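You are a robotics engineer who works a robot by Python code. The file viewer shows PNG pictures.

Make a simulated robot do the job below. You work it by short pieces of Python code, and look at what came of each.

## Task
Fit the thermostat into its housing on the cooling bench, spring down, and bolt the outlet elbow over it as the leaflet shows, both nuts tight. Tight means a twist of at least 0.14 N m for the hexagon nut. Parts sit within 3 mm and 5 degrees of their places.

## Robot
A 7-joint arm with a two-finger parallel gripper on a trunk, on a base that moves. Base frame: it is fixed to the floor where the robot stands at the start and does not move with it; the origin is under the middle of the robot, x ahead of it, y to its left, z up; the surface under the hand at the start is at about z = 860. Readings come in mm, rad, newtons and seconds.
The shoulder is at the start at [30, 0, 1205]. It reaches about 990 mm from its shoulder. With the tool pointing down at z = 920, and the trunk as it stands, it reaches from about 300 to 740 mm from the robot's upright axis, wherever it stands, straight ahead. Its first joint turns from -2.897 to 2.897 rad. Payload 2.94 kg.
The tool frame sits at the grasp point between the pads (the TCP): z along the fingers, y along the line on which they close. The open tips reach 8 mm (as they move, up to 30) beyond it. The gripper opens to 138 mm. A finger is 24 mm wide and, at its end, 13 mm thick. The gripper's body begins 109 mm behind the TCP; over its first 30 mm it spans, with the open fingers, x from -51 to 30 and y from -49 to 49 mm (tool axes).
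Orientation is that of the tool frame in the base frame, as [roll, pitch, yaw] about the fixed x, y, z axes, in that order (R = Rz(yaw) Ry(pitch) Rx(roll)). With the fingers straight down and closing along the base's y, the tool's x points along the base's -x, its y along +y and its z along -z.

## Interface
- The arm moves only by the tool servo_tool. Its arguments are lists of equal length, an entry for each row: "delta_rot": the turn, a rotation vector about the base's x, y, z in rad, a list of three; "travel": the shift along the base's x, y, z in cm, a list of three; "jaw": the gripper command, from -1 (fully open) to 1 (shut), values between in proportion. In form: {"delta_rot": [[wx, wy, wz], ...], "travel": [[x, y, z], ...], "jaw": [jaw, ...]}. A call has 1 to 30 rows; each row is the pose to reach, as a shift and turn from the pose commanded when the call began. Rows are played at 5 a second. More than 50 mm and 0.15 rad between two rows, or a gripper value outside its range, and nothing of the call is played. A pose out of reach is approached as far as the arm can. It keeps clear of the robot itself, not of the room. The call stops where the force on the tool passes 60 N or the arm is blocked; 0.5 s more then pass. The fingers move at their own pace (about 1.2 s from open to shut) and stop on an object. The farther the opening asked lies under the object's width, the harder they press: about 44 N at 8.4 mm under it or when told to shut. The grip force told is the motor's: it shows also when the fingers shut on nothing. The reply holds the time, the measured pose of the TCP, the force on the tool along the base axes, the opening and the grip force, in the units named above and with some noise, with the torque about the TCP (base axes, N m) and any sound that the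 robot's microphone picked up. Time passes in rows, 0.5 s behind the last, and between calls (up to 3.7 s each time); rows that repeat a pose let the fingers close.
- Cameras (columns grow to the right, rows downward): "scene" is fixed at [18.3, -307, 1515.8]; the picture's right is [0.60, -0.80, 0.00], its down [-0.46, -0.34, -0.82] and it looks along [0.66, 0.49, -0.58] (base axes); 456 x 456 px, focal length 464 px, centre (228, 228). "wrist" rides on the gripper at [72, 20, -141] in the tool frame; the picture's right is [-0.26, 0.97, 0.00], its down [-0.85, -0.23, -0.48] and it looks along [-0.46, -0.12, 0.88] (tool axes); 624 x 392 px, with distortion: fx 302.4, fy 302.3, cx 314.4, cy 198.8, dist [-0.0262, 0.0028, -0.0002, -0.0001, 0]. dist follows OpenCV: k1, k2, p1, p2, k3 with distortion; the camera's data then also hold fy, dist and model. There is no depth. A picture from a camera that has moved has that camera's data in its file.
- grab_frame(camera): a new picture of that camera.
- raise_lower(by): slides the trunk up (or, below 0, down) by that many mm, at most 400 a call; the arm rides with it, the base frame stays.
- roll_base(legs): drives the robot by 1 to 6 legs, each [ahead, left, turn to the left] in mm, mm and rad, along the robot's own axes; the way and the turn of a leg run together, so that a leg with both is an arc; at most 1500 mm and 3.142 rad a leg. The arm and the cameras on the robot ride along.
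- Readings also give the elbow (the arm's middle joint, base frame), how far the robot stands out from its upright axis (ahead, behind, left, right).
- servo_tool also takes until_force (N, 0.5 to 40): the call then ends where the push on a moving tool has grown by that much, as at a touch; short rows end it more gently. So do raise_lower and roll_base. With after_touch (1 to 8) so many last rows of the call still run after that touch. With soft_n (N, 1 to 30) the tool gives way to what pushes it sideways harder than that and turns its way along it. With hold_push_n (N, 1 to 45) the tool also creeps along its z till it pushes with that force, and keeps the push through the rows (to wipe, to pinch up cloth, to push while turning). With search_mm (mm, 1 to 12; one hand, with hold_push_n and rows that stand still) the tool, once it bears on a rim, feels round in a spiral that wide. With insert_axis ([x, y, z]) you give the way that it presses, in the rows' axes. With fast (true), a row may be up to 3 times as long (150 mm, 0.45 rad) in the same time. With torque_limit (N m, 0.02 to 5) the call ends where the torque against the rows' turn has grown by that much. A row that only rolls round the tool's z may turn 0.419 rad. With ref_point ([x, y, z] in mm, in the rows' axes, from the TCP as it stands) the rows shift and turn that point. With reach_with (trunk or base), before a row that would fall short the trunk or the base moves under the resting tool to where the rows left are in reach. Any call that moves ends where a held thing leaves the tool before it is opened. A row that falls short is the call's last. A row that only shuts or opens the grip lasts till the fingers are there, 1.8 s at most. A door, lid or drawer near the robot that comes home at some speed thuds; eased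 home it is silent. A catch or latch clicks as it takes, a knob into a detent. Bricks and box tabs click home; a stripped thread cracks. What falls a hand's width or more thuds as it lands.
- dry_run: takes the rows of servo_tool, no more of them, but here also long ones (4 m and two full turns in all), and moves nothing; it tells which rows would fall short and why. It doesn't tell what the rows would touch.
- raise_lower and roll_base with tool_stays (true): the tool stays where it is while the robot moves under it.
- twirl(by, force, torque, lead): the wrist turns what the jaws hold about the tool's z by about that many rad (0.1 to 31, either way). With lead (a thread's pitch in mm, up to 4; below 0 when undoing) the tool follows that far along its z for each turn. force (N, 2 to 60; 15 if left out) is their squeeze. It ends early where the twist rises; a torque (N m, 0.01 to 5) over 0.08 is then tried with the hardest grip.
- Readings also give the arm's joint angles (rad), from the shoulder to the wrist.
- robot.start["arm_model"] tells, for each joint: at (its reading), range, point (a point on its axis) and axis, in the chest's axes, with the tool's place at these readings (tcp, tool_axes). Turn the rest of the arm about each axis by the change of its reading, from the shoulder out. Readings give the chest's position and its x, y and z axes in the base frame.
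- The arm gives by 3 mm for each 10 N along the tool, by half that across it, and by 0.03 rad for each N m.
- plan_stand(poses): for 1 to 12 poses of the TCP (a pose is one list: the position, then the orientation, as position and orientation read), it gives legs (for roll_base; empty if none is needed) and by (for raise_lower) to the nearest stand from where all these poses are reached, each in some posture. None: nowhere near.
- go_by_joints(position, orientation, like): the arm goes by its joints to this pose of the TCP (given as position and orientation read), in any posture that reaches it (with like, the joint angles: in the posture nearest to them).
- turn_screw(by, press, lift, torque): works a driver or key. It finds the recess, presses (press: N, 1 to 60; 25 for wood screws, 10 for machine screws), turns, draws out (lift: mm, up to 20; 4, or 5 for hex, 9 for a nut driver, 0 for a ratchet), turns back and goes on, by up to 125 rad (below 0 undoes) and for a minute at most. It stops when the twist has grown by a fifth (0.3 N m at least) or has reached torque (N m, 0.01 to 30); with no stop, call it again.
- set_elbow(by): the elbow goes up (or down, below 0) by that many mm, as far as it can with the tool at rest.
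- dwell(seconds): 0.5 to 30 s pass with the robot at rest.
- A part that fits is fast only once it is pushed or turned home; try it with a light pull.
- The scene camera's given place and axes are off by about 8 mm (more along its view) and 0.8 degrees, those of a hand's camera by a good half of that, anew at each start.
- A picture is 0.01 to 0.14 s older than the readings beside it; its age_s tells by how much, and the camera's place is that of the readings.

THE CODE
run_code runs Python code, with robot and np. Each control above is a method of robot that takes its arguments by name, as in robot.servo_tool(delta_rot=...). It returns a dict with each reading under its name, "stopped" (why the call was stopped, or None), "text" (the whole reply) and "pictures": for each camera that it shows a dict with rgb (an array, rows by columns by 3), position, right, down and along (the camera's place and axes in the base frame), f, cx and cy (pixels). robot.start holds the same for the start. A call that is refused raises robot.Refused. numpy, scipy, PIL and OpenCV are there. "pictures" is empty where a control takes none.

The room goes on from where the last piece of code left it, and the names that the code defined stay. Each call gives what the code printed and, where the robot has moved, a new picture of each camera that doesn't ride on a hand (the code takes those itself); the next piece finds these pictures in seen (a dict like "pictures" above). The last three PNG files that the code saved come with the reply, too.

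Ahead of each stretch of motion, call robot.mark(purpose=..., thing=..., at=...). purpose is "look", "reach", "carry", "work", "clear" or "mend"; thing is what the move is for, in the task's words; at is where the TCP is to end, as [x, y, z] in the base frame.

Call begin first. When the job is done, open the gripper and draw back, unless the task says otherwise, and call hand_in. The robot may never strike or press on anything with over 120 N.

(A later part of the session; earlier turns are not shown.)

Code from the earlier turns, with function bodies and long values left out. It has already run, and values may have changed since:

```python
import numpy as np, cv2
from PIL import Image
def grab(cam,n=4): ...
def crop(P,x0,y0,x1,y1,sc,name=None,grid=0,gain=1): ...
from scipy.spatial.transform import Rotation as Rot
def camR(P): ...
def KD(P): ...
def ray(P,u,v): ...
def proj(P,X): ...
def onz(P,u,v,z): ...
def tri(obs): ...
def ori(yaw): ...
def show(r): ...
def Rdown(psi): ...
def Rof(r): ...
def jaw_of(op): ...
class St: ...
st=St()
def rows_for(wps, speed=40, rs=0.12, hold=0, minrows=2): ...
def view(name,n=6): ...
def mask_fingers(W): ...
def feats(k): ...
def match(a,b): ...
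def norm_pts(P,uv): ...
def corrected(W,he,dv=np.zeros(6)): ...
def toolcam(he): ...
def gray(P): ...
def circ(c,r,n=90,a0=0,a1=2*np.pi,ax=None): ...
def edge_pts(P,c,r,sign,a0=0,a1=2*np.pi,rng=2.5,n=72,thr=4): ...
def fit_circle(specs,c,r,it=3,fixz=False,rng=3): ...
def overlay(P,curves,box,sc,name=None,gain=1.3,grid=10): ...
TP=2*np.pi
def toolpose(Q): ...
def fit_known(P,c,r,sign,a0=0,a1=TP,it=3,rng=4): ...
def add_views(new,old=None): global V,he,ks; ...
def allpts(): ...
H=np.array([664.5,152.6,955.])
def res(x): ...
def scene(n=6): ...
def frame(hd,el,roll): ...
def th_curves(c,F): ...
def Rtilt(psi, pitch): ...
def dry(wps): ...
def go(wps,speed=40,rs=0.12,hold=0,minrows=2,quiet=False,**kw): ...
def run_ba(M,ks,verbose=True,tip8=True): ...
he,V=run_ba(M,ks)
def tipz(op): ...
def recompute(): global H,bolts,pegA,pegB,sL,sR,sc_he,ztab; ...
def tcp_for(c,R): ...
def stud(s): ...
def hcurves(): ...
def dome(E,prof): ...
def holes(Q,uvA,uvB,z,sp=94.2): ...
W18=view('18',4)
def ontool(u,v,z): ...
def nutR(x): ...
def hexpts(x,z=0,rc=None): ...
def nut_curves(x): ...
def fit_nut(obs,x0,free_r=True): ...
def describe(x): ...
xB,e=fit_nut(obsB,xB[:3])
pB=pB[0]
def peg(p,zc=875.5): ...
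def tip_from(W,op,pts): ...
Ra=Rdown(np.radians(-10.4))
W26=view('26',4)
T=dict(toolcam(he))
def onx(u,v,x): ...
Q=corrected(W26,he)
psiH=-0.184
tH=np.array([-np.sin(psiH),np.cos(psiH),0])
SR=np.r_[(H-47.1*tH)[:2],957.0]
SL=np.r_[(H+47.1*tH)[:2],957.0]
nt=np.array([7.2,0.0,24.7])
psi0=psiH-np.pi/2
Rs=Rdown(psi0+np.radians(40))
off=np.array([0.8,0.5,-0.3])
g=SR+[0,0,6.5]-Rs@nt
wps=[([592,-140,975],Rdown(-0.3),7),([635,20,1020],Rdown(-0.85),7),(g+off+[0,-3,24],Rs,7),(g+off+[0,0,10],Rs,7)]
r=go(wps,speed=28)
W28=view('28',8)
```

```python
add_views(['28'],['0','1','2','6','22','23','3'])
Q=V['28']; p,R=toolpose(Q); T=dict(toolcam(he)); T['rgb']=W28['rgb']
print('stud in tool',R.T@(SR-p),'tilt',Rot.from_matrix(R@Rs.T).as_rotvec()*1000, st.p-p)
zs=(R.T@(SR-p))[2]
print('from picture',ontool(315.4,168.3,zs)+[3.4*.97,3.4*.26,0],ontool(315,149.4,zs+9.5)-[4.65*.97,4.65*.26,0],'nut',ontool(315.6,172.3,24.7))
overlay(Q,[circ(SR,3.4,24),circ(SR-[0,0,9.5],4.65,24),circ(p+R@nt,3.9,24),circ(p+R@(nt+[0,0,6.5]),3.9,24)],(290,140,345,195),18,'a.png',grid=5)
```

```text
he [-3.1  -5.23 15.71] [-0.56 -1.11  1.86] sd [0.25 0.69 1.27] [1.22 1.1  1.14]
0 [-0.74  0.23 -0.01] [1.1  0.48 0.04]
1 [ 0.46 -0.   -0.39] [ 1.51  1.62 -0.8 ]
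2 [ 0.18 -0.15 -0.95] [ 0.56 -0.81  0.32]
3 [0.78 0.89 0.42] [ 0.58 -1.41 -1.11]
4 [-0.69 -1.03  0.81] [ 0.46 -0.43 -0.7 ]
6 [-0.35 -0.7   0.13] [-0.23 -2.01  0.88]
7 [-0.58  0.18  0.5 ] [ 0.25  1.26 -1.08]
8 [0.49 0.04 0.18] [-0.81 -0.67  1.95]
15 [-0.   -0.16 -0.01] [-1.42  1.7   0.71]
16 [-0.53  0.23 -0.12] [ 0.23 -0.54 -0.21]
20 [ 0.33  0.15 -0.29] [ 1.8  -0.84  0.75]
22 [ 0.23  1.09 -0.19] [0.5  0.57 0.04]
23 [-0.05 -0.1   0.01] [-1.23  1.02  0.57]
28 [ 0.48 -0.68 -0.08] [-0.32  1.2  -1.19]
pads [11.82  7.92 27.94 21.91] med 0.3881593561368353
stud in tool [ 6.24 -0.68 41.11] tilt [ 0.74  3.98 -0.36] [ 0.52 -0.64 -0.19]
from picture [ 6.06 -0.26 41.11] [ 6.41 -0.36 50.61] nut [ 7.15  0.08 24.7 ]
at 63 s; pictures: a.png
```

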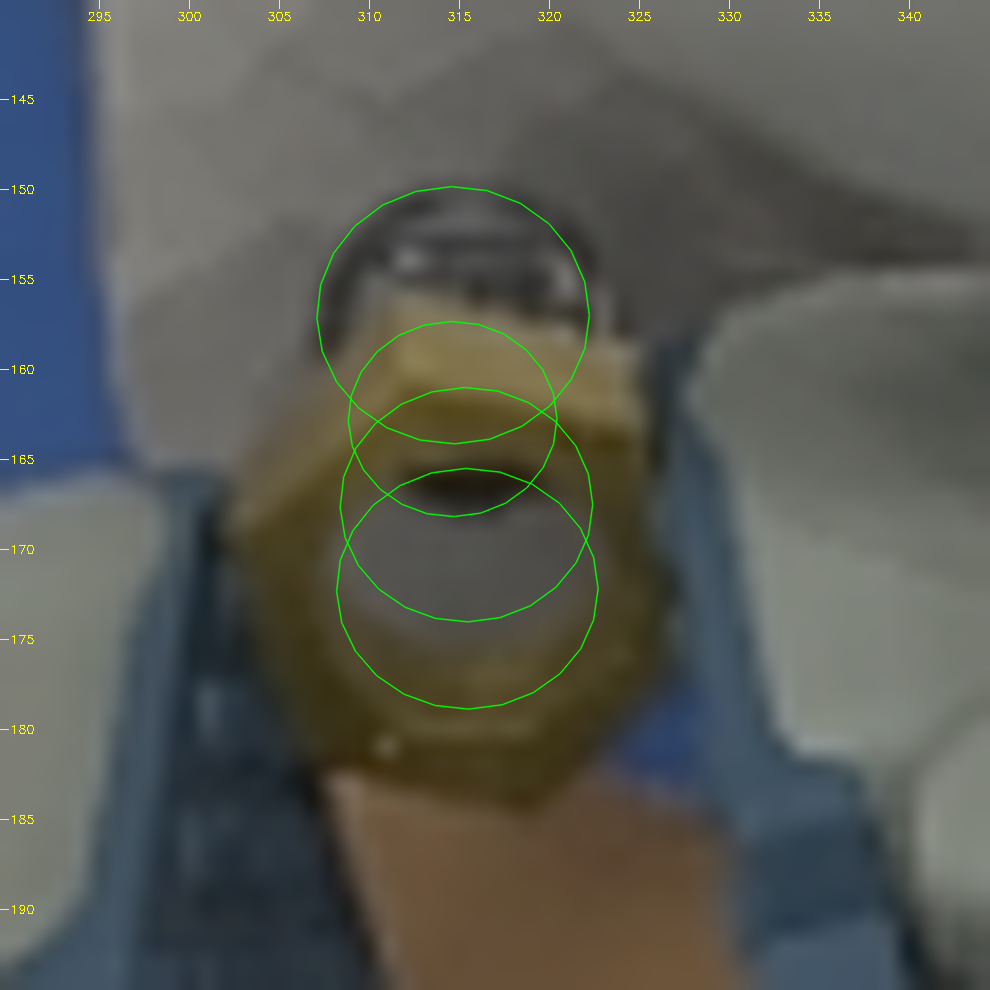

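```python
d=Rs@np.array([-0.9,-0.4,0]); p0=st.p.copy(); z0=toolpose(V['28'])[0][2]
r=go([(p0+d+[0,0,-4],Rs,7),(p0+d+[0,0,-15],Rs,7)],speed=1.6,until_force=3); st.R=Rs
W29=view('29',8); Q=corrected(W29,he); print('down',z0-toolpose(Q)[0][2], toolpose(Q)[0])
S29=scene(8)
Image.fromarray(np.hstack([crop(W29,285,135,350,195,14,None,5,1.4),crop(S29,232,215,267,257,20,None,5,1.4)])).save('a.png')
```

```text
{'time': 66.2, 'position': [661.3, 99.8, 982.6], 'orientation': [-3.138, 0.002, 2.088], 'contact_force': [-0.8, 1.6, -2.6], 'torque': [-0.02, -0.01, 0.03], 'opening': 13.4, 'grip_force': 25.5, 'stopped': None}
['joint angles: [-0.466, 0.892, -0.813, 1.536, 0.714, 1.033, 0.323]', "joints allow a turn about the tool's z of: [2.967, -4.363]", 'robot x, y, heading: [96.2, 240.9, -0.192]']
down 13.854937201575922 [659.59  99.16 984.24]
at 66 s; pictures: scene, a.png
```

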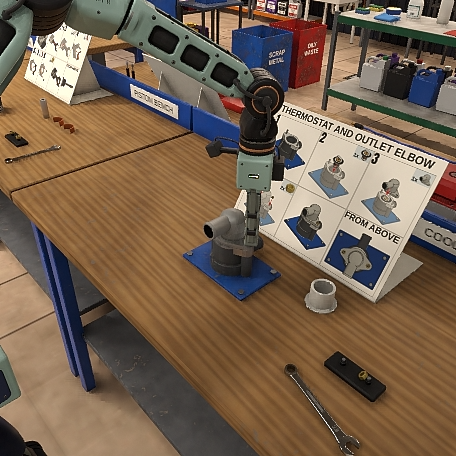

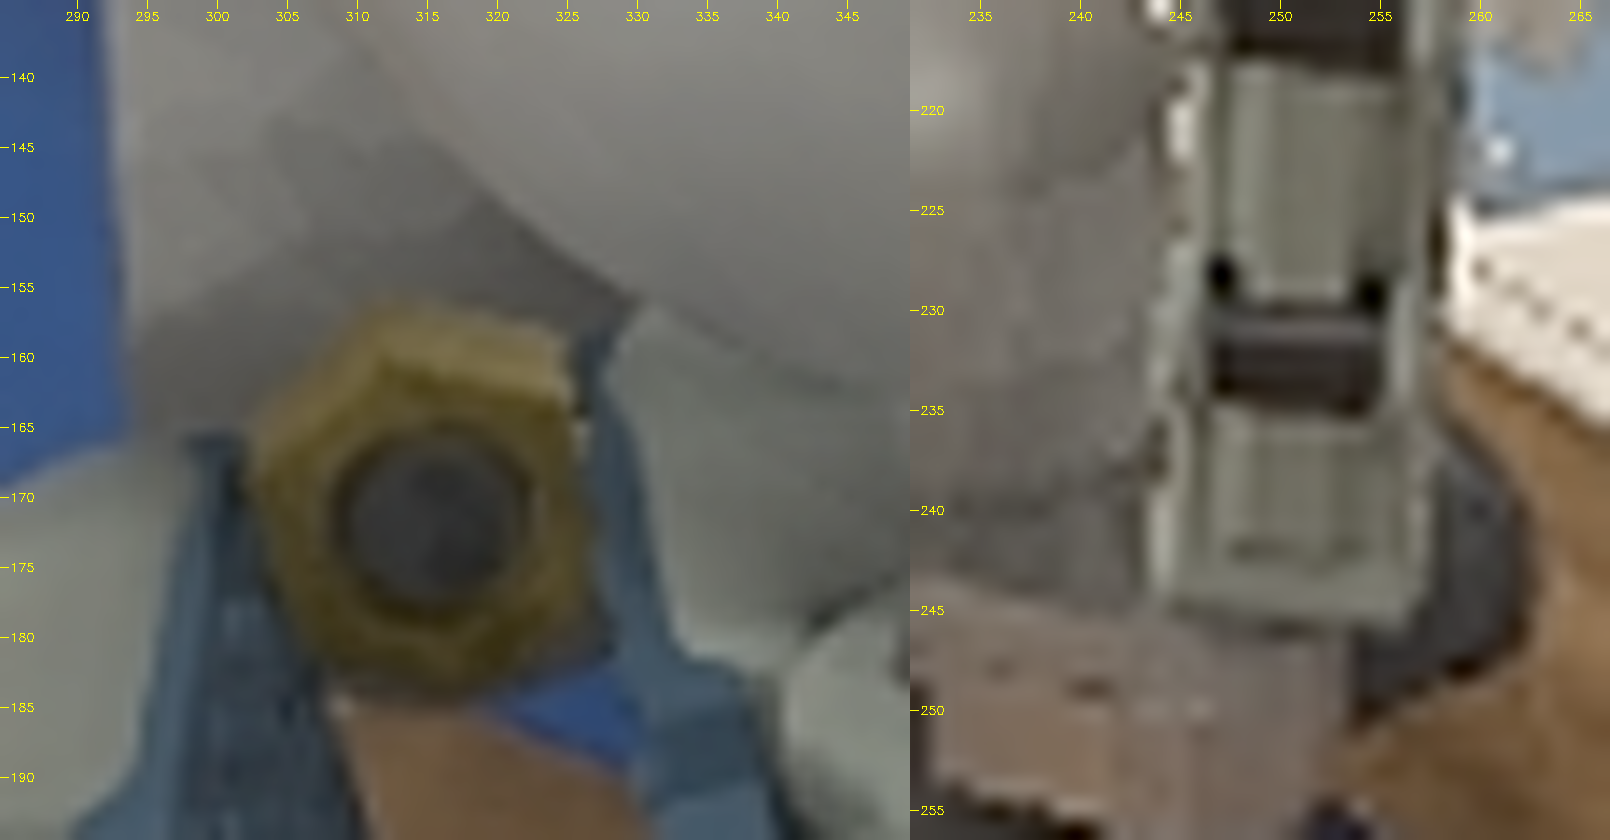

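```python
LEAD=1.25
class N_: pass
nut=N_(); nut.ax=st.p+Rs@nt+[-0.1,0.2,-0.5]; nut.psi0=psi0; nut.nt=nt.copy(); nut.turned=0.
def pose_at(th,dz=0,nt_=None):
    R=Rdown(nut.psi0+th); return nut.ax+[0,0,dz]-R@(nut.nt if nt_ is None else nt_),R
def play(seq,quiet=False,**kw):
    tr=[((p-st.p)/10).tolist() for p,R,o in seq]; dr=[Rot.from_matrix(R@st.R.T).as_rotvec().tolist() for p,R,o in seq]; jw=[jaw_of(o) for p,R,o in seq]
    r=robot.servo_tool(travel=tr,delta_rot=dr,jaw=jw,**kw); st.r=r
    if r['stopped']: st.p=np.array(r['position']); st.R=Rof(r)
    else: st.p,st.R,st.op=seq[-1]
    if not quiet: show(r)
    return r
robot.mark(purpose='work',thing='hexagon nut',at=pose_at(np.radians(-30))[0].tolist())
ths=np.radians(np.linspace(40,-30,10)[1:])
seq=[(*pose_at(t,-LEAD*(np.radians(40)-t)/TP),7) for t in ths]; seq+=[seq[-1]]*2
r=play(seq,torque_limit=0.12)
if not r['stopped']: nut.ax[2]-=LEAD*70/360; nut.turned+=70
W30=view('30',8); Q=corrected(W30,he); print(toolpose(Q)[0]); S30=scene(8)
Image.fromarray(np.hstack([crop(W30,270,125,360,205,10,None,5,1.4),crop(S30,230,215,270,255,20,None,5,1.4)])).save('a.png')
```

```text
{'time': 68.6, 'position': [652.9, 100.6, 982.8], 'orientation': [-3.139, -0.003, 0.867], 'contact_force': [0.2, -0.2, 0.4], 'torque': [-0.02, 0.0, 0.01], 'opening': 13.4, 'grip_force': 25.5, 'stopped': None}
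['mean force: [0.15, -0.67, -0.53]', 'joint angles: [-0.578, 0.979, -1.018, 1.576, 0.906, 1.117, 1.419]', "joints allow a turn about the tool's z of: [1.745, -5.76]", 'robot x, y, heading: [96.2, 240.9, -0.194]']
[651.2  101.45 983.76]
at 69 s; pictures: scene, a.png
```

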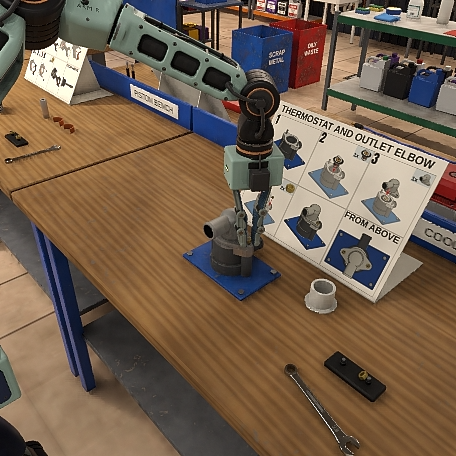

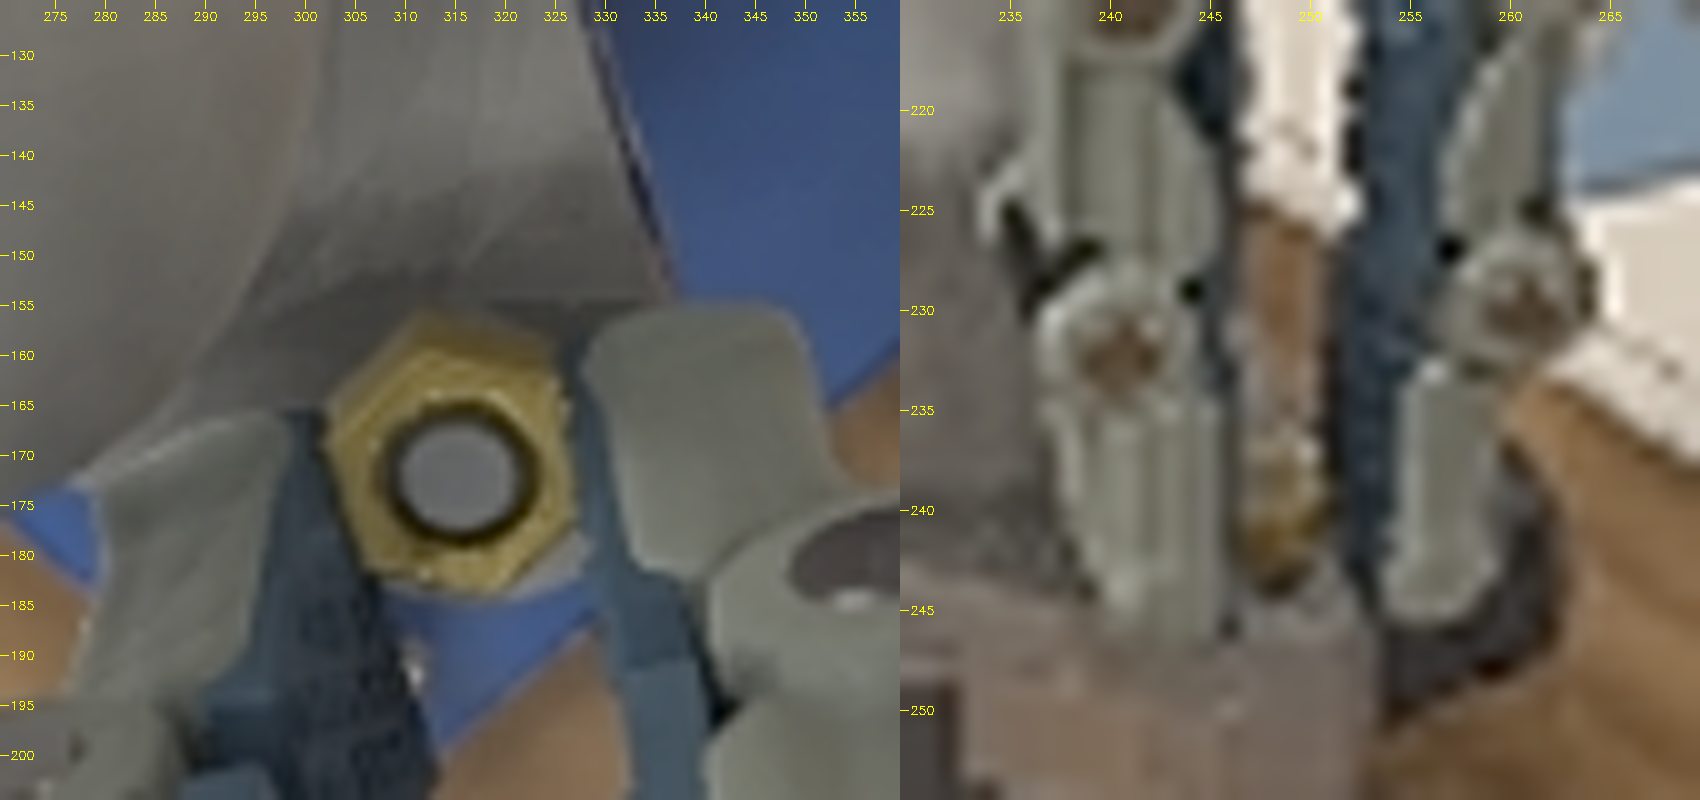

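```python
A30=np.radians(30); OPN=21.; 
def stroke(grip=8.,n=4,dz_scale=1.0):
    z=-LEAD/6*dz_scale
    s=[(*pose_at(-A30),OPN)]
    s+=[(*pose_at(t),OPN) for t in np.linspace(-A30,A30,n+1)[1:]]; s+=[s[-1]]
    s+=[(*pose_at(A30),grip)]
    s+=[(*pose_at(t,z*(A30-t)/(2*A30)),grip) for t in np.linspace(A30,-A30,n+1)[1:]]; s+=[s[-1]]
    nut.ax=nut.ax+[0,0,z]; nut.turned+=60
    return s
s=stroke()
r=play(s[:6],fast=True)
W31=view('31',6)
r=play(s[6:],fast=True)
W32=view('32',6); S32=scene(8)
Image.fromarray(np.hstack([crop(W31,280,135,350,200,10,None,5,1.4),crop(W32,280,135,350,200,10,None,5,1.4)])).save('a.png')
crop(S32,230,215,270,255,20,'b.png',5,1.4)
```

```text
{'time': 70.7, 'position': [659.4, 99.4, 983.3], 'orientation': [-3.139, -0.001, 1.913], 'contact_force': [-0.8, 0.4, -0.2], 'torque': [0.02, 0.0, 0.02], 'opening': 21.1, 'grip_force': 0.0, 'stopped': None}
['joint angles: [-0.48, 0.901, -0.838, 1.543, 0.74, 1.04, 0.48]', "joints allow a turn about the tool's z of: [2.793, -4.712]", 'robot x, y, heading: [96.2, 240.9, -0.192]']
{'time': 72.6, 'position': [652.3, 100.8, 981.4], 'orientation': [3.141, -0.004, 0.864], 'contact_force': [0.4, 1.6, 0.0], 'torque': [0.01, -0.07, 0.02], 'opening': 13.0, 'grip_force': 21.7, 'stopped': None}
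['joint angles: [-0.586, 0.991, -1.035, 1.58, 0.93, 1.124, 1.407]', "joints allow a turn about the tool's z of: [1.745, -5.76]", 'robot x, y, heading: [96.2, 240.9, -0.192]']
at 73 s; pictures: scene, a.png, b.png
```

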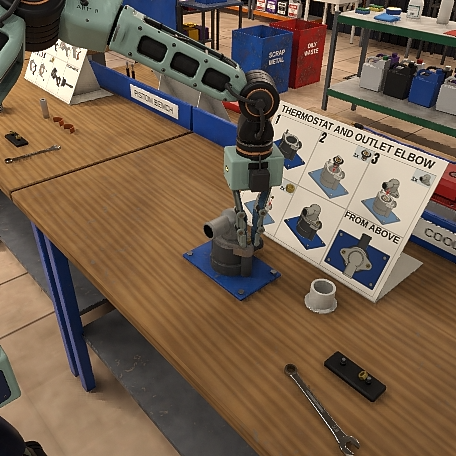

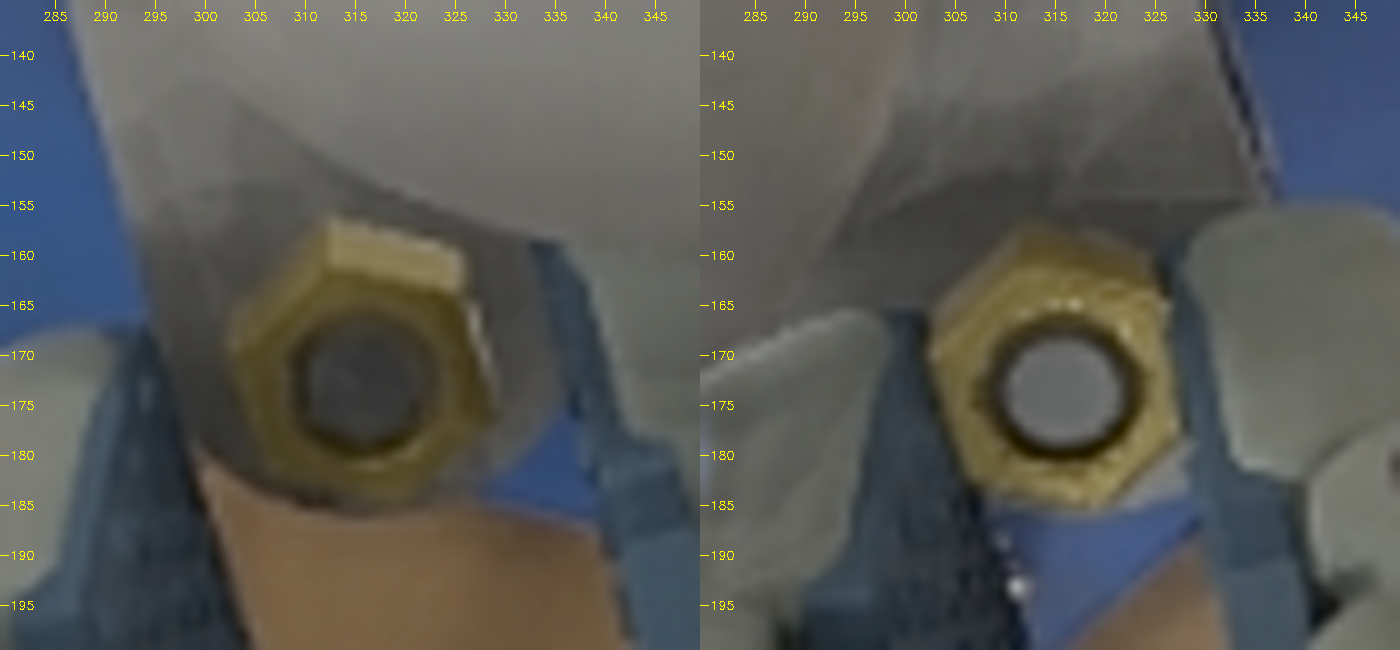

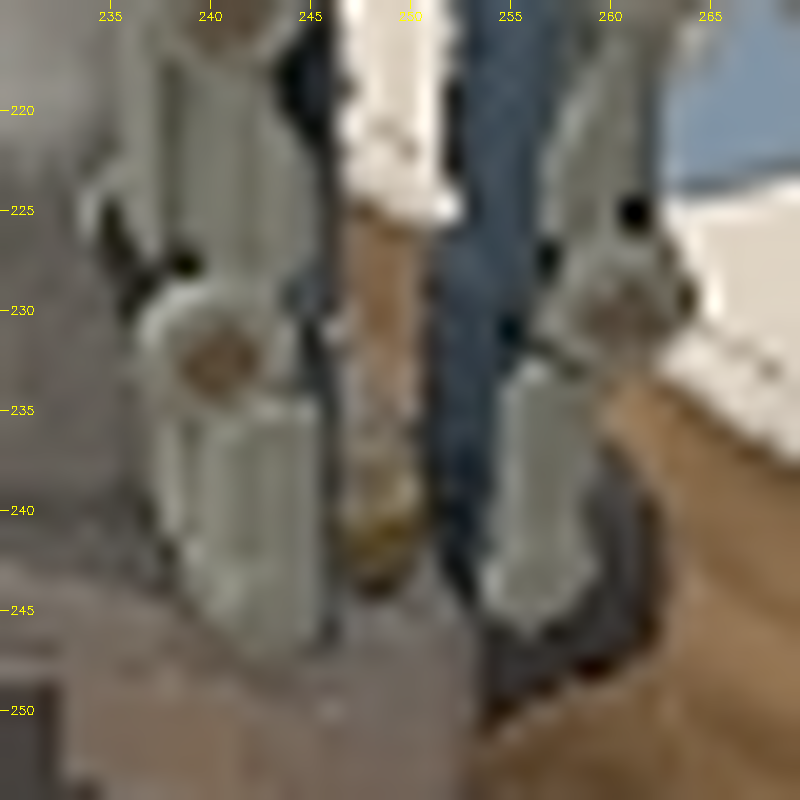

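```python
for i in range(5):
    r=play(stroke()+stroke(),fast=True,quiet=True)
    print(nut.turned,r['position'],r['contact_force'],r['torque'],r['opening'],r['stopped'],r['joint angles'],[l for l in r['text'].split('\n') if 'heard' in l])
    if r['stopped'] or abs(r['torque'][2])>0.08 or abs(r['contact_force'][2])>6 or r['opening']>14: break
W33=view('33',6); S33=scene(8)
Image.fromarray(np.hstack([crop(W32,280,135,350,200,10,None,5,1.4),crop(W33,280,135,350,200,10,None,5,1.4)])).save('a.png')
Image.fromarray(np.hstack([crop(S32,232,220,267,255,20,None,5,1.4),crop(S33,232,220,267,255,20,None,5,1.4)])).save('b.png')
```

```text
250.0 [652.4, 100.6, 982.8] [-0.9, 1.7, 0.2] [0.01, -0.09, 0.03] 13.0 None [-0.578, 0.988, -1.023, 1.573, 0.922, 1.126, 1.412] []
370.0 [652.2, 100.5, 982.4] [-0.3, 1.5, 0.2] [-0.04, 0.04, 0.03] 13.0 None [-0.579, 0.986, -1.021, 1.576, 0.915, 1.119, 1.417] []
490.0 [652.5, 101.8, 981.0] [-0.5, -0.1, -0.2] [-0.04, 0.03, 0.0] 13.0 None [-0.586, 0.998, -1.037, 1.576, 0.934, 1.129, 1.403] []
610.0 [652.6, 101.8, 980.8] [-0.1, 1.6, -0.1] [-0.02, -0.01, 0.0] 13.0 None [-0.581, 0.995, -1.031, 1.576, 0.93, 1.126, 1.407] []
730.0 [653.3, 100.1, 980.0] [0.7, 2.7, 0.0] [0.02, 0.03, 0.03] 13.0 None [-0.583, 1.002, -1.037, 1.574, 0.937, 1.133, 1.4] []
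at 104 s; pictures: scene, a.png, b.png
```

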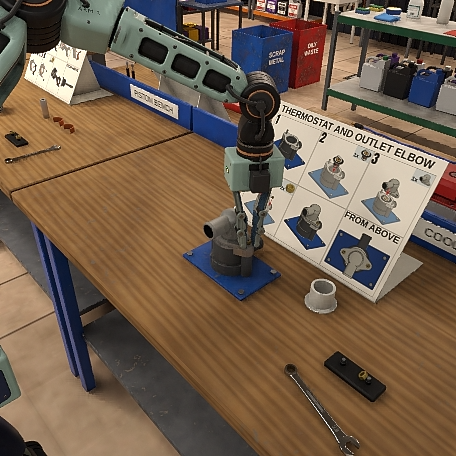

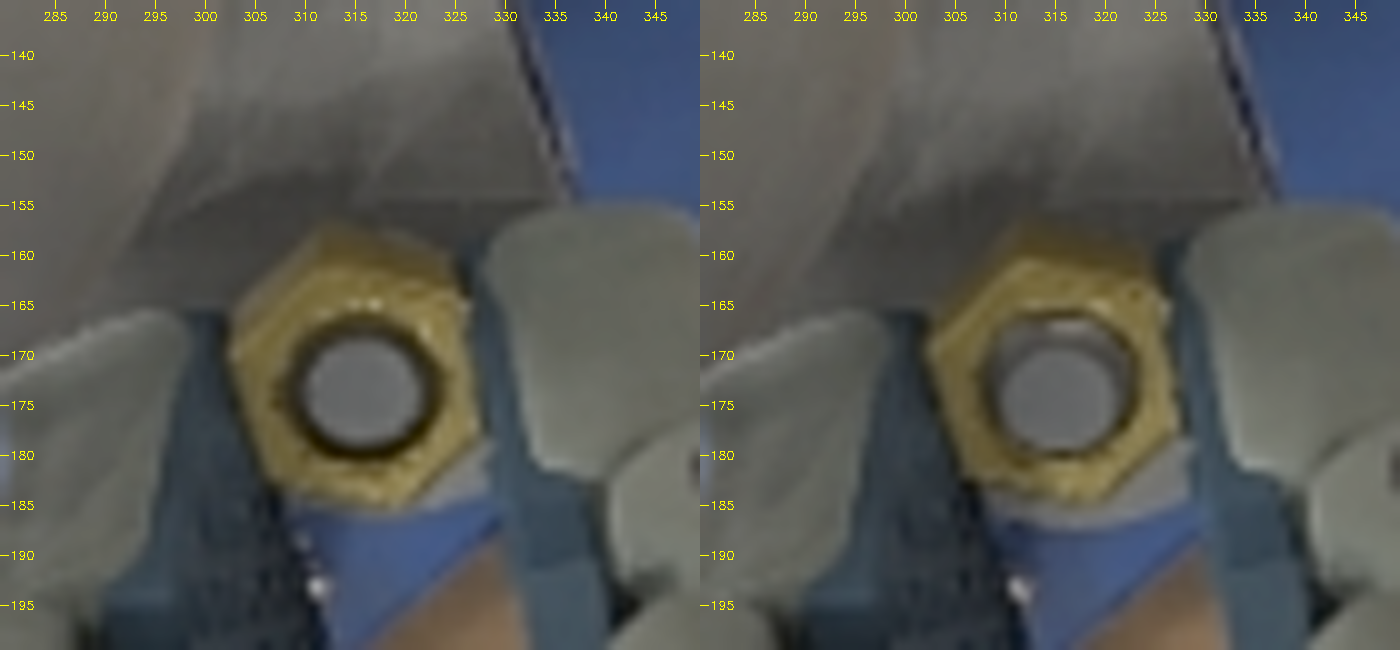

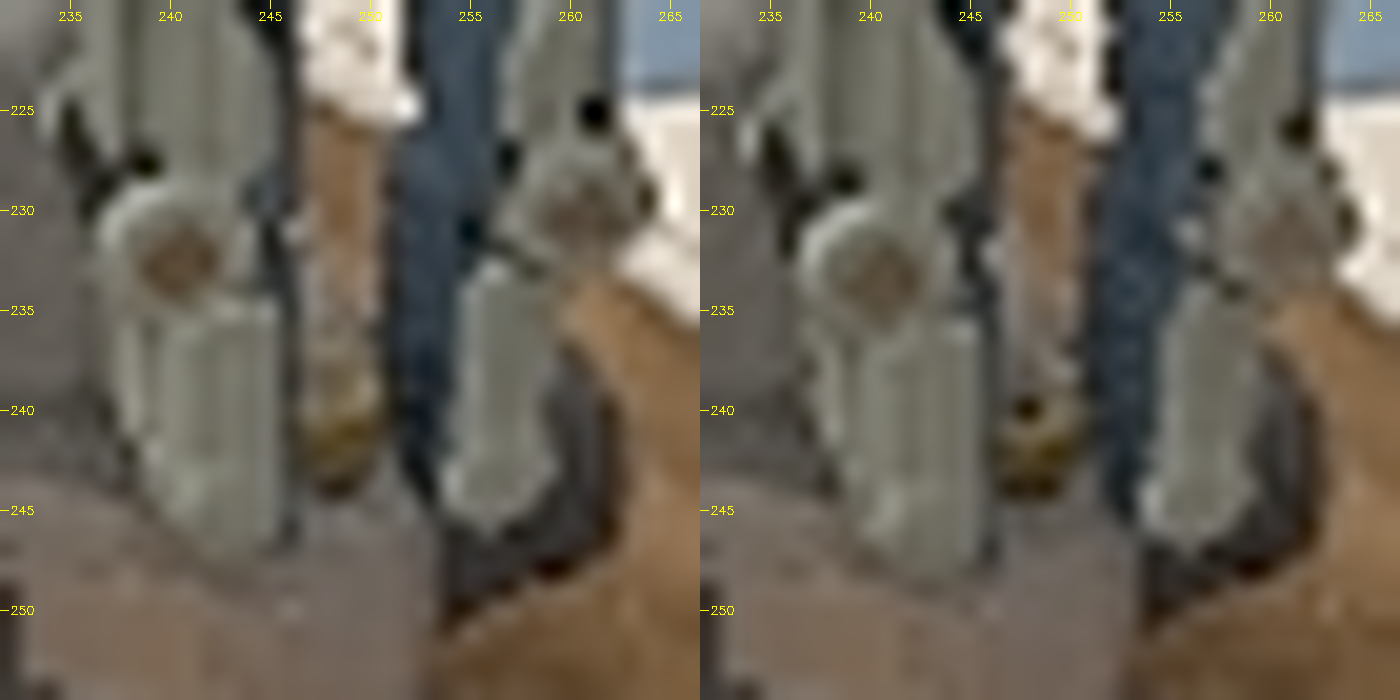

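```python
def tq_nut(r):
    R=Rof(r); d=R@nut.nt/1000; F=np.array(r['contact_force']); return r['torque'][2]-np.cross(d,F)[2]
def th_of(r):
    R=Rof(r); return (np.arctan2(R[1,1],R[0,1])-np.pi/2-nut.psi0+np.pi)%TP-np.pi
def guarded_stroke(grip=8.,lim=0.1,dz=0.,n=8):
    s=[(*pose_at(-A30),OPN)]+[(*pose_at(t),OPN) for t in np.linspace(-A30,A30,5)[1:]]; s+=[s[-1]]+[(*pose_at(A30),grip)]
    r0=play(s,fast=True,quiet=True)
    if r0['stopped']: show(r0); return r0
    s=[(*pose_at(t,dz*(A30-t)/(2*A30)),grip) for t in np.linspace(A30,-A30,n+1)[1:]]
    r=play(s,torque_limit=lim,quiet=True); nut.ax=nut.ax+[0,0,dz]; nut.turned+=30-np.degrees(th_of(r))
    print(round(nut.turned),'at',np.degrees(th_of(r)).round(1),r0['opening'],r['position'],r['contact_force'],r['torque'],round(tq_nut(r),3),r['opening'],r['stopped'],[l for l in r['text'].split('\n') if 'heard' in l])
    return r
nut.ax+=[0,0.15,0]
for i in range(12):
    r=guarded_stroke(dz=-0.15 if i<5 else 0)
    if r['stopped'] or abs(tq_nut(r))>0.08 or abs(r['contact_force'][2])>6 or r['opening']>14: break
W34=view('34',6); S34=scene(8)
Image.fromarray(np.hstack([crop(W34,280,135,350,200,11,None,5,1.4)[:700],crop(S34,232,220,267,255,20,None,5,1.4)])).save('a.png')
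```

```text
790 at -29.8 13.0 [653.1, 101.2, 979.8] [2.6, 2.0, 1.2] [0.06, -0.02, 0.0] 0.005 13.0 None []
850 at -29.9 13.0 [653.1, 100.1, 980.0] [-0.9, -1.3, -0.3] [-0.05, 0.04, 0.04] 0.041 13.0 None []
910 at -30.1 13.0 [653.8, 101.2, 981.5] [0.0, 0.5, 2.4] [-0.02, -0.02, 0.01] 0.008 13.0 None []
970 at -30.2 13.0 [653.2, 100.8, 979.5] [1.0, 0.8, -0.8] [0.0, -0.06, 0.01] 0.012 13.0 None []
1030 at -29.8 13.0 [652.0, 101.1, 979.7] [2.2, 0.5, 0.4] [-0.04, -0.02, 0.01] 0.02 13.0 None []
1090 at -30.0 13.0 [653.5, 101.1, 979.7] [2.6, 1.1, 0.5] [0.0, -0.13, 0.02] 0.029 13.0 None []
1150 at -29.7 13.0 [652.2, 99.6, 980.1] [2.1, 0.9, 0.8] [0.0, -0.06, 0.0] 0.007 13.0 None []
1210 at -30.1 13.0 [652.8, 100.7, 980.2] [1.7, -0.8, 0.4] [0.02, -0.03, 0.01] 0.023 13.0 None []
1270 at -29.8 13.0 [653.6, 100.3, 979.2] [2.5, 1.4, 0.3] [0.01, -0.04, -0.04] -0.033 13.0 None []
1329 at -29.7 13.0 [653.1, 99.5, 979.3] [1.1, -1.2, 0.0] [0.0, -0.01, 0.05] 0.062 13.0 None []
1389 at -30.1 13.0 [653.9, 100.6, 979.5] [0.1, 0.0, -0.7] [0.0, 0.03, -0.05] -0.049 13.0 None []
1449 at -29.8 13.0 [651.7, 99.7, 980.7] [0.4, -1.5, -0.6] [0.03, 0.02, 0.05] 0.059 13.0 None []
at 153 s; pictures: scene, a.png
```

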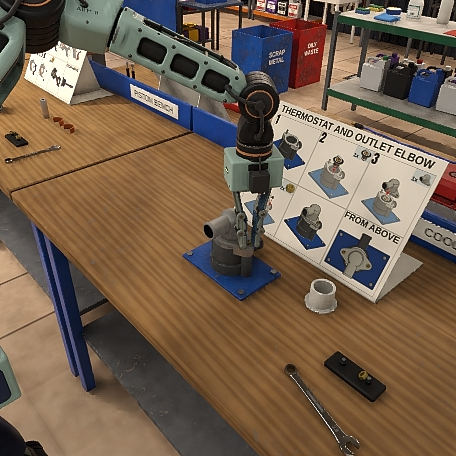

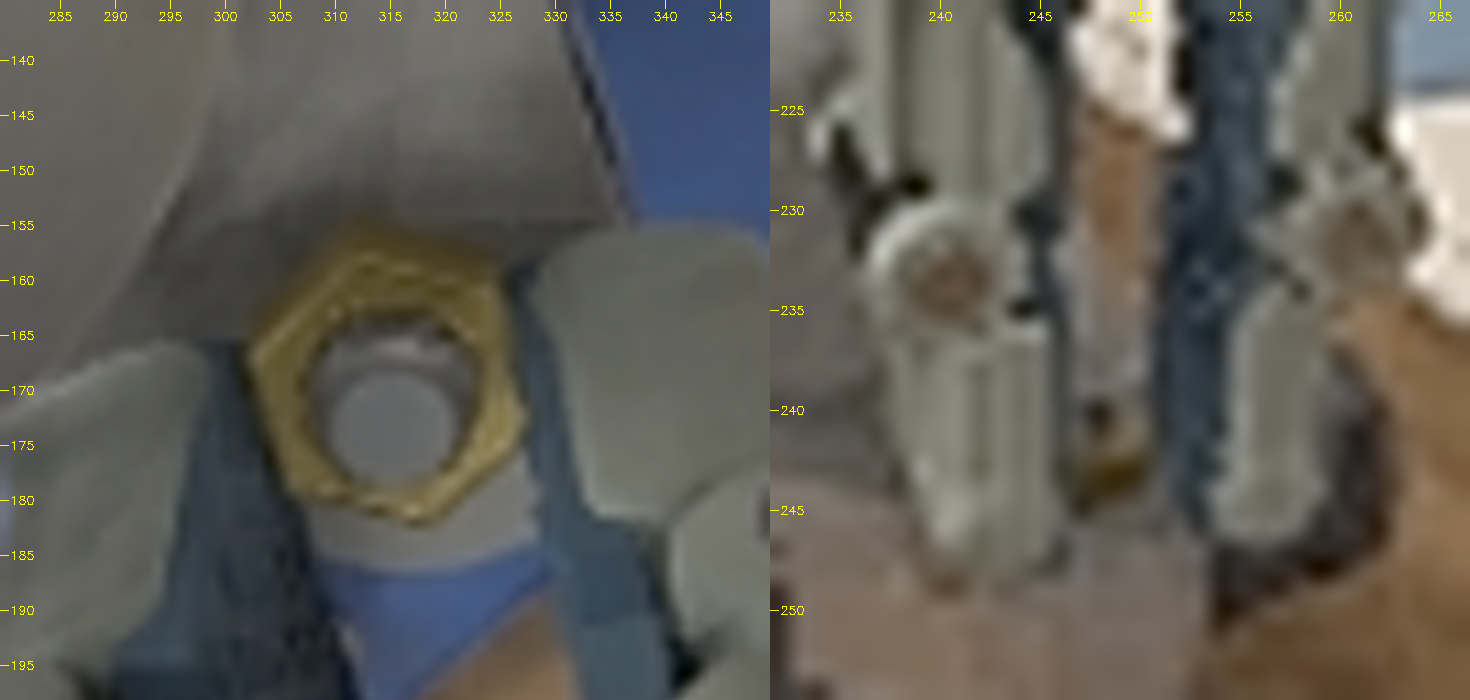

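```python
def guarded_stroke(grip=8.,lim=0.1,dz=0.,n=8,shift=(0,0,0),th_from=None):
    th0=-A30 if th_from is None else th_from
    nut.ax=nut.ax+shift
    s=[(st.p.copy(),st.R,OPN)]+[(*pose_at(t),OPN) for t in np.linspace(th0,A30,5)[1:]]; s+=[s[-1]]+[(*pose_at(A30),grip)]
    r0=play(s,fast=True,quiet=True)
    if r0['stopped']: show(r0); return r0
    s=[(*pose_at(t,dz*(A30-t)/(2*A30)),grip) for t in np.linspace(A30,-A30,n+1)[1:]]
    r=play(s,torque_limit=lim,quiet=True); nut.ax=nut.ax+[0,0,dz]; nut.turned+=30-np.degrees(th_of(r))
    print(round(nut.turned),'at',np.degrees(th_of(r)).round(1),r0['opening'],r0['contact_force'],r['position'],r['contact_force'],r['torque'],round(tq_nut(r),3),r['opening'],r['stopped'],[l for l in r['text'].split('\n') if 'heard' in l])
    return r
for i in range(8):
    r=guarded_stroke(shift=(0.15,0,-1.5) if i==0 else (0,0,0))
    if r['stopped'] or abs(tq_nut(r))>0.09 or abs(r['contact_force'][2])>6 or r['opening']>14: break
W35=view('35',6); S35=scene(8)
Image.fromarray(np.hstack([crop(W35,280,135,350,200,11,None,5,1.4)[:700],crop(S35,232,220,267,255,20,None,5,1.4)])).save('a.png')
```

```text
1465 at 13.9 13.0 [1.4, 1.4, 0.7] [658.1, 97.9, 979.5] [0.3, -0.3, 0.7] [0.03, -0.06, -0.08] -0.078 13.0 stopped in row 4: the torque grew by the amount asked; the commanded pose is now the measured one []
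at 157 s; pictures: scene, a.png
```

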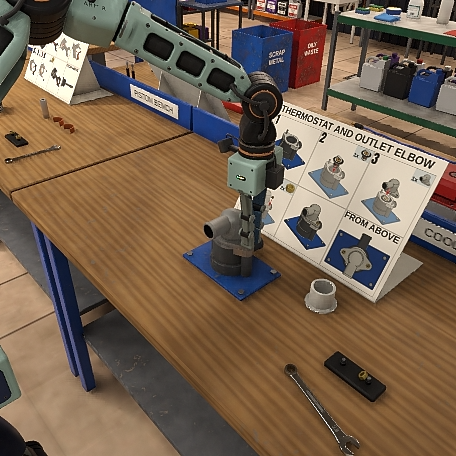

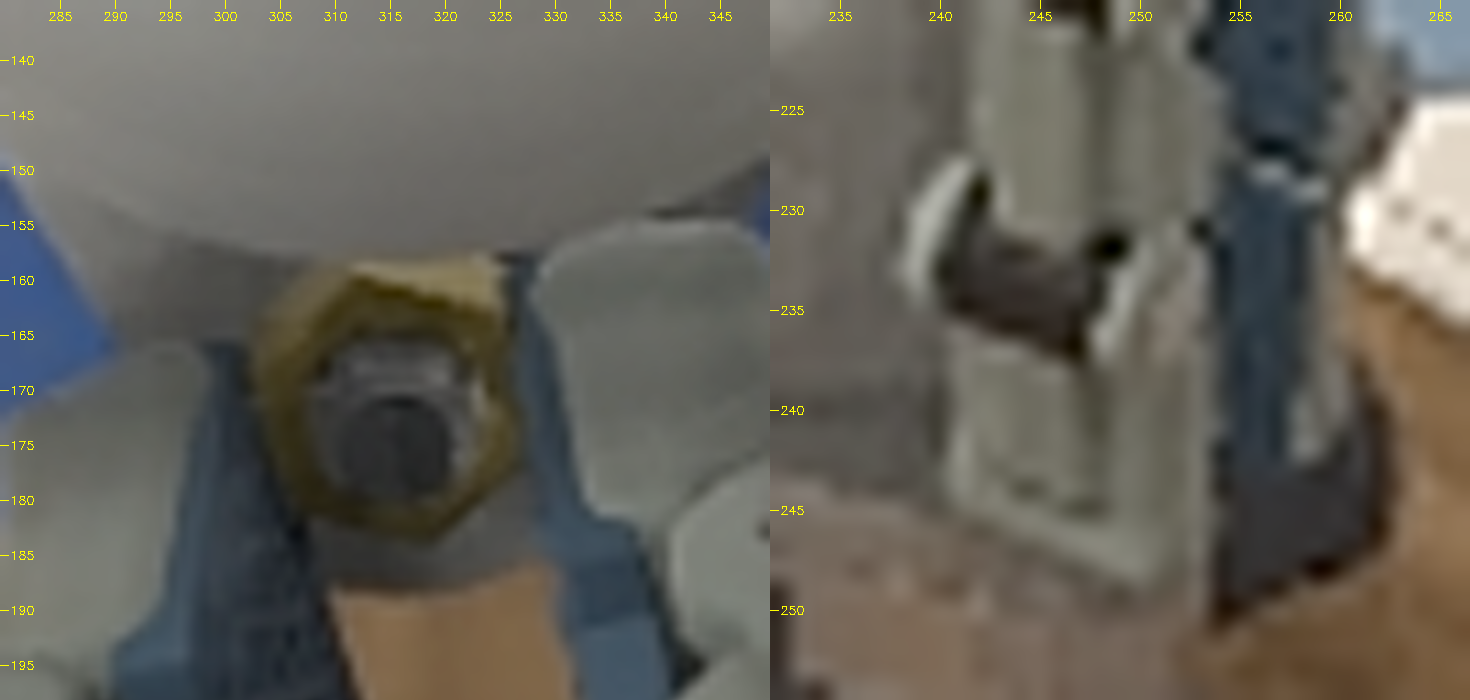

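```python
def turn_on(deg,grip=0.,per=2.,hold=3,lim=0.35,first_close=False):
    ax=st.p+st.R@nut.nt; n=max(1,int(round(abs(deg)/per))); s=[(st.p.copy(),st.R,grip)] if first_close else []
    for d in np.linspace(0,deg,n+1)[1:]:
        R=Rot.from_euler('z',-np.radians(d)).as_matrix()@st.R; s.append((ax-R@nut.nt,R,grip))
    s+=[s[-1]]*hold
    r=play(s,torque_limit=lim,quiet=True)
    if r['stopped']: st.op=grip
    print('at',np.degrees(th_of(r)).round(1),r['contact_force'],r['torque'],'nut',round(tq_nut(r),3),r['opening'],r['grip_force'],r['stopped'],[l for l in r['text'].split('\n') if 'heard' in l or 'mean' in l])
    return r
for i in range(8):
    r=turn_on(4,first_close=(i==0),hold=1)
    if r['stopped'] or tq_nut(r)>0.22: break
W36=view('36',6); crop(W36,280,135,350,200,11,'a.png',5,1.4)
```

```text
at 10.3 [0.0, 0.7, 0.0] [-0.09, 0.02, 0.1] nut 0.1 13.0 44.2 None []
at 6.5 [-1.4, -1.0, 0.3] [-0.07, -0.01, 0.23] nut 0.221 13.0 43.7 None []
at 159 s; pictures: scene, a.png
```

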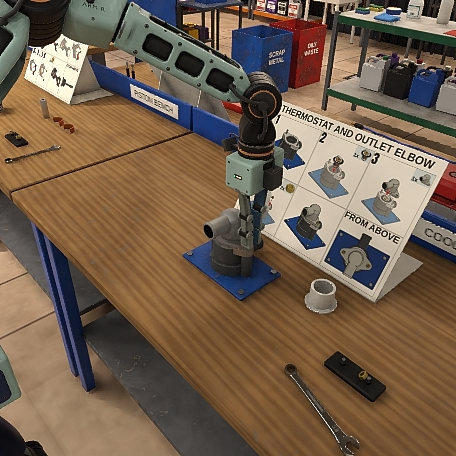

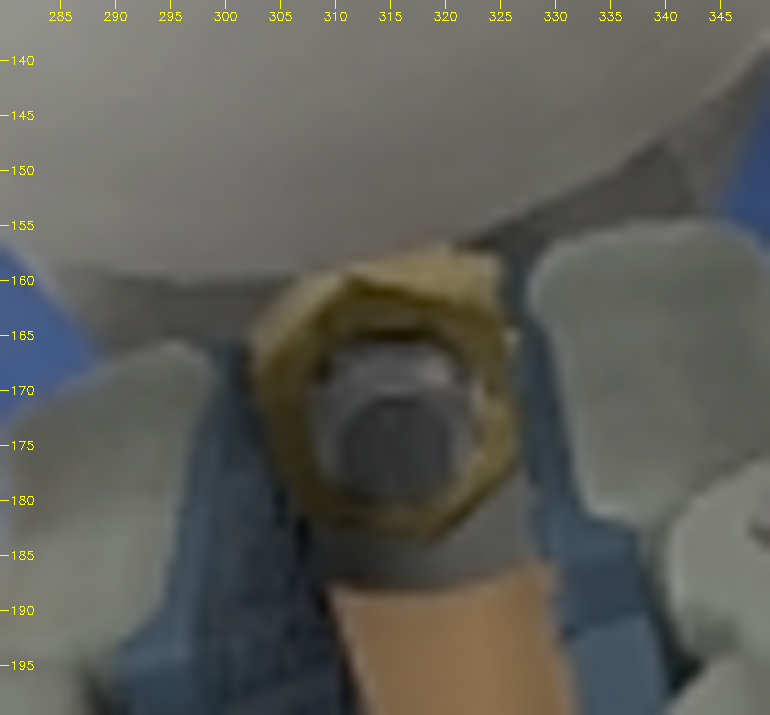

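```python
r=turn_on(2,hold=1)
robot.mark(purpose='clear',thing='hexagon nut',at=(st.p+[0,0,40]).tolist())
r=go([(st.p,st.R,22)],minrows=1,quiet=True); print(r['torque'])
W37=view('37',6)
Rb=Rtilt(np.radians(-88.7),np.radians(44)); gB=xB[:3]-Rb@[7.2,0,24.7]; print(gB)
wps=[(st.p+[0,-1,22],st.R,22),(st.p+[-5,-25,50],st.R,26),([600,-30,1010],Rtilt(np.radians(-90),np.radians(25)),32),(gB-Rb[:,2]*75,Rb,34),(gB-Rb[:,2]*42,Rb,34)]
dry(wps+[(gB,Rb,22)])
crop(W37,270,135,360,200,11,'a.png',5,1.4)
```

```text
at 4.8 [-0.4, -0.9, 0.2] [-0.02, 0.03, 0.24] nut 0.238 13.0 43.7 None []
[0.01, 0.01, 0.0]
[ 557.77 -183.75  903.31]
every row is in reach
at 160 s; pictures: scene, a.png
```

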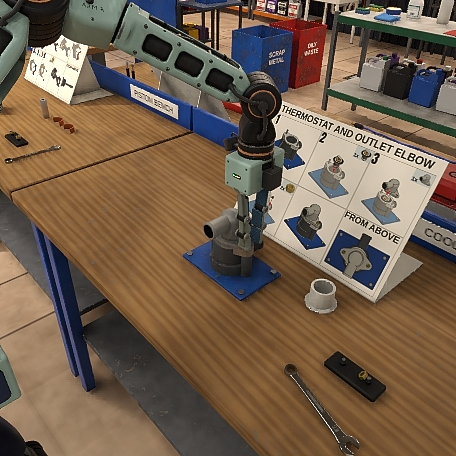

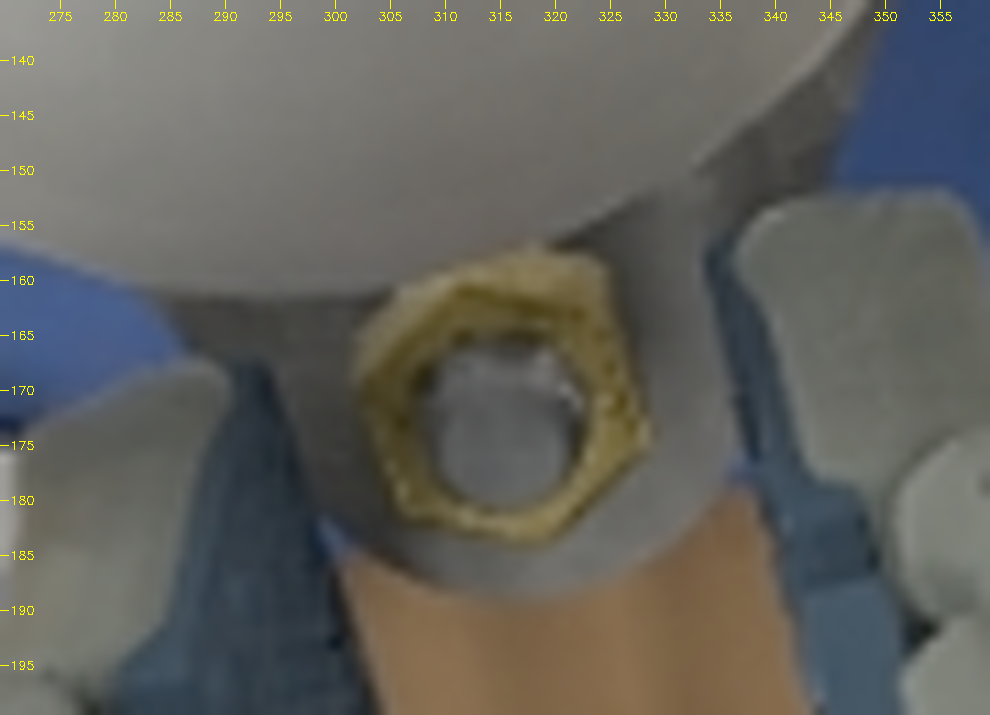

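```python
robot.mark(purpose='reach',thing='hexagon nut',at=gB.tolist())
r=go(wps,speed=26,rs=0.1)
W38=view('38',8); crop(W38,0,0,624,392,2,'a.png',50)
Q=corrected(W38,he); u,v=proj(Q,xB[:3])[0].astype(int)
Image.fromarray(np.hstack([crop(Q,u-22,v-25,u+22,v+25,17,None,5,1.4),overlay(Q,nut_curves(xB)+peg(pB,877.5),(u-22,v-25,u+22,v+25),17,grid=5)])).save('b.png')
```

```text
{'time': 163.7, 'position': [557.5, -153.6, 932.6], 'orientation': [-3.141, 0.764, 1.594], 'contact_force': [0.3, 0.8, -0.2], 'torque': [0.0, 0.04, -0.01], 'opening': 33.5, 'grip_force': 0.2, 'stopped': None}
['joint angles: [-0.499, 1.192, -1.021, 1.854, 0.724, 0.25, 0.703]', "joints allow a turn about the tool's z of: [2.618, -5.411]", 'robot x, y, heading: [96.2, 240.9, -0.192]']
at 164 s; pictures: scene, a.png, b.png
```

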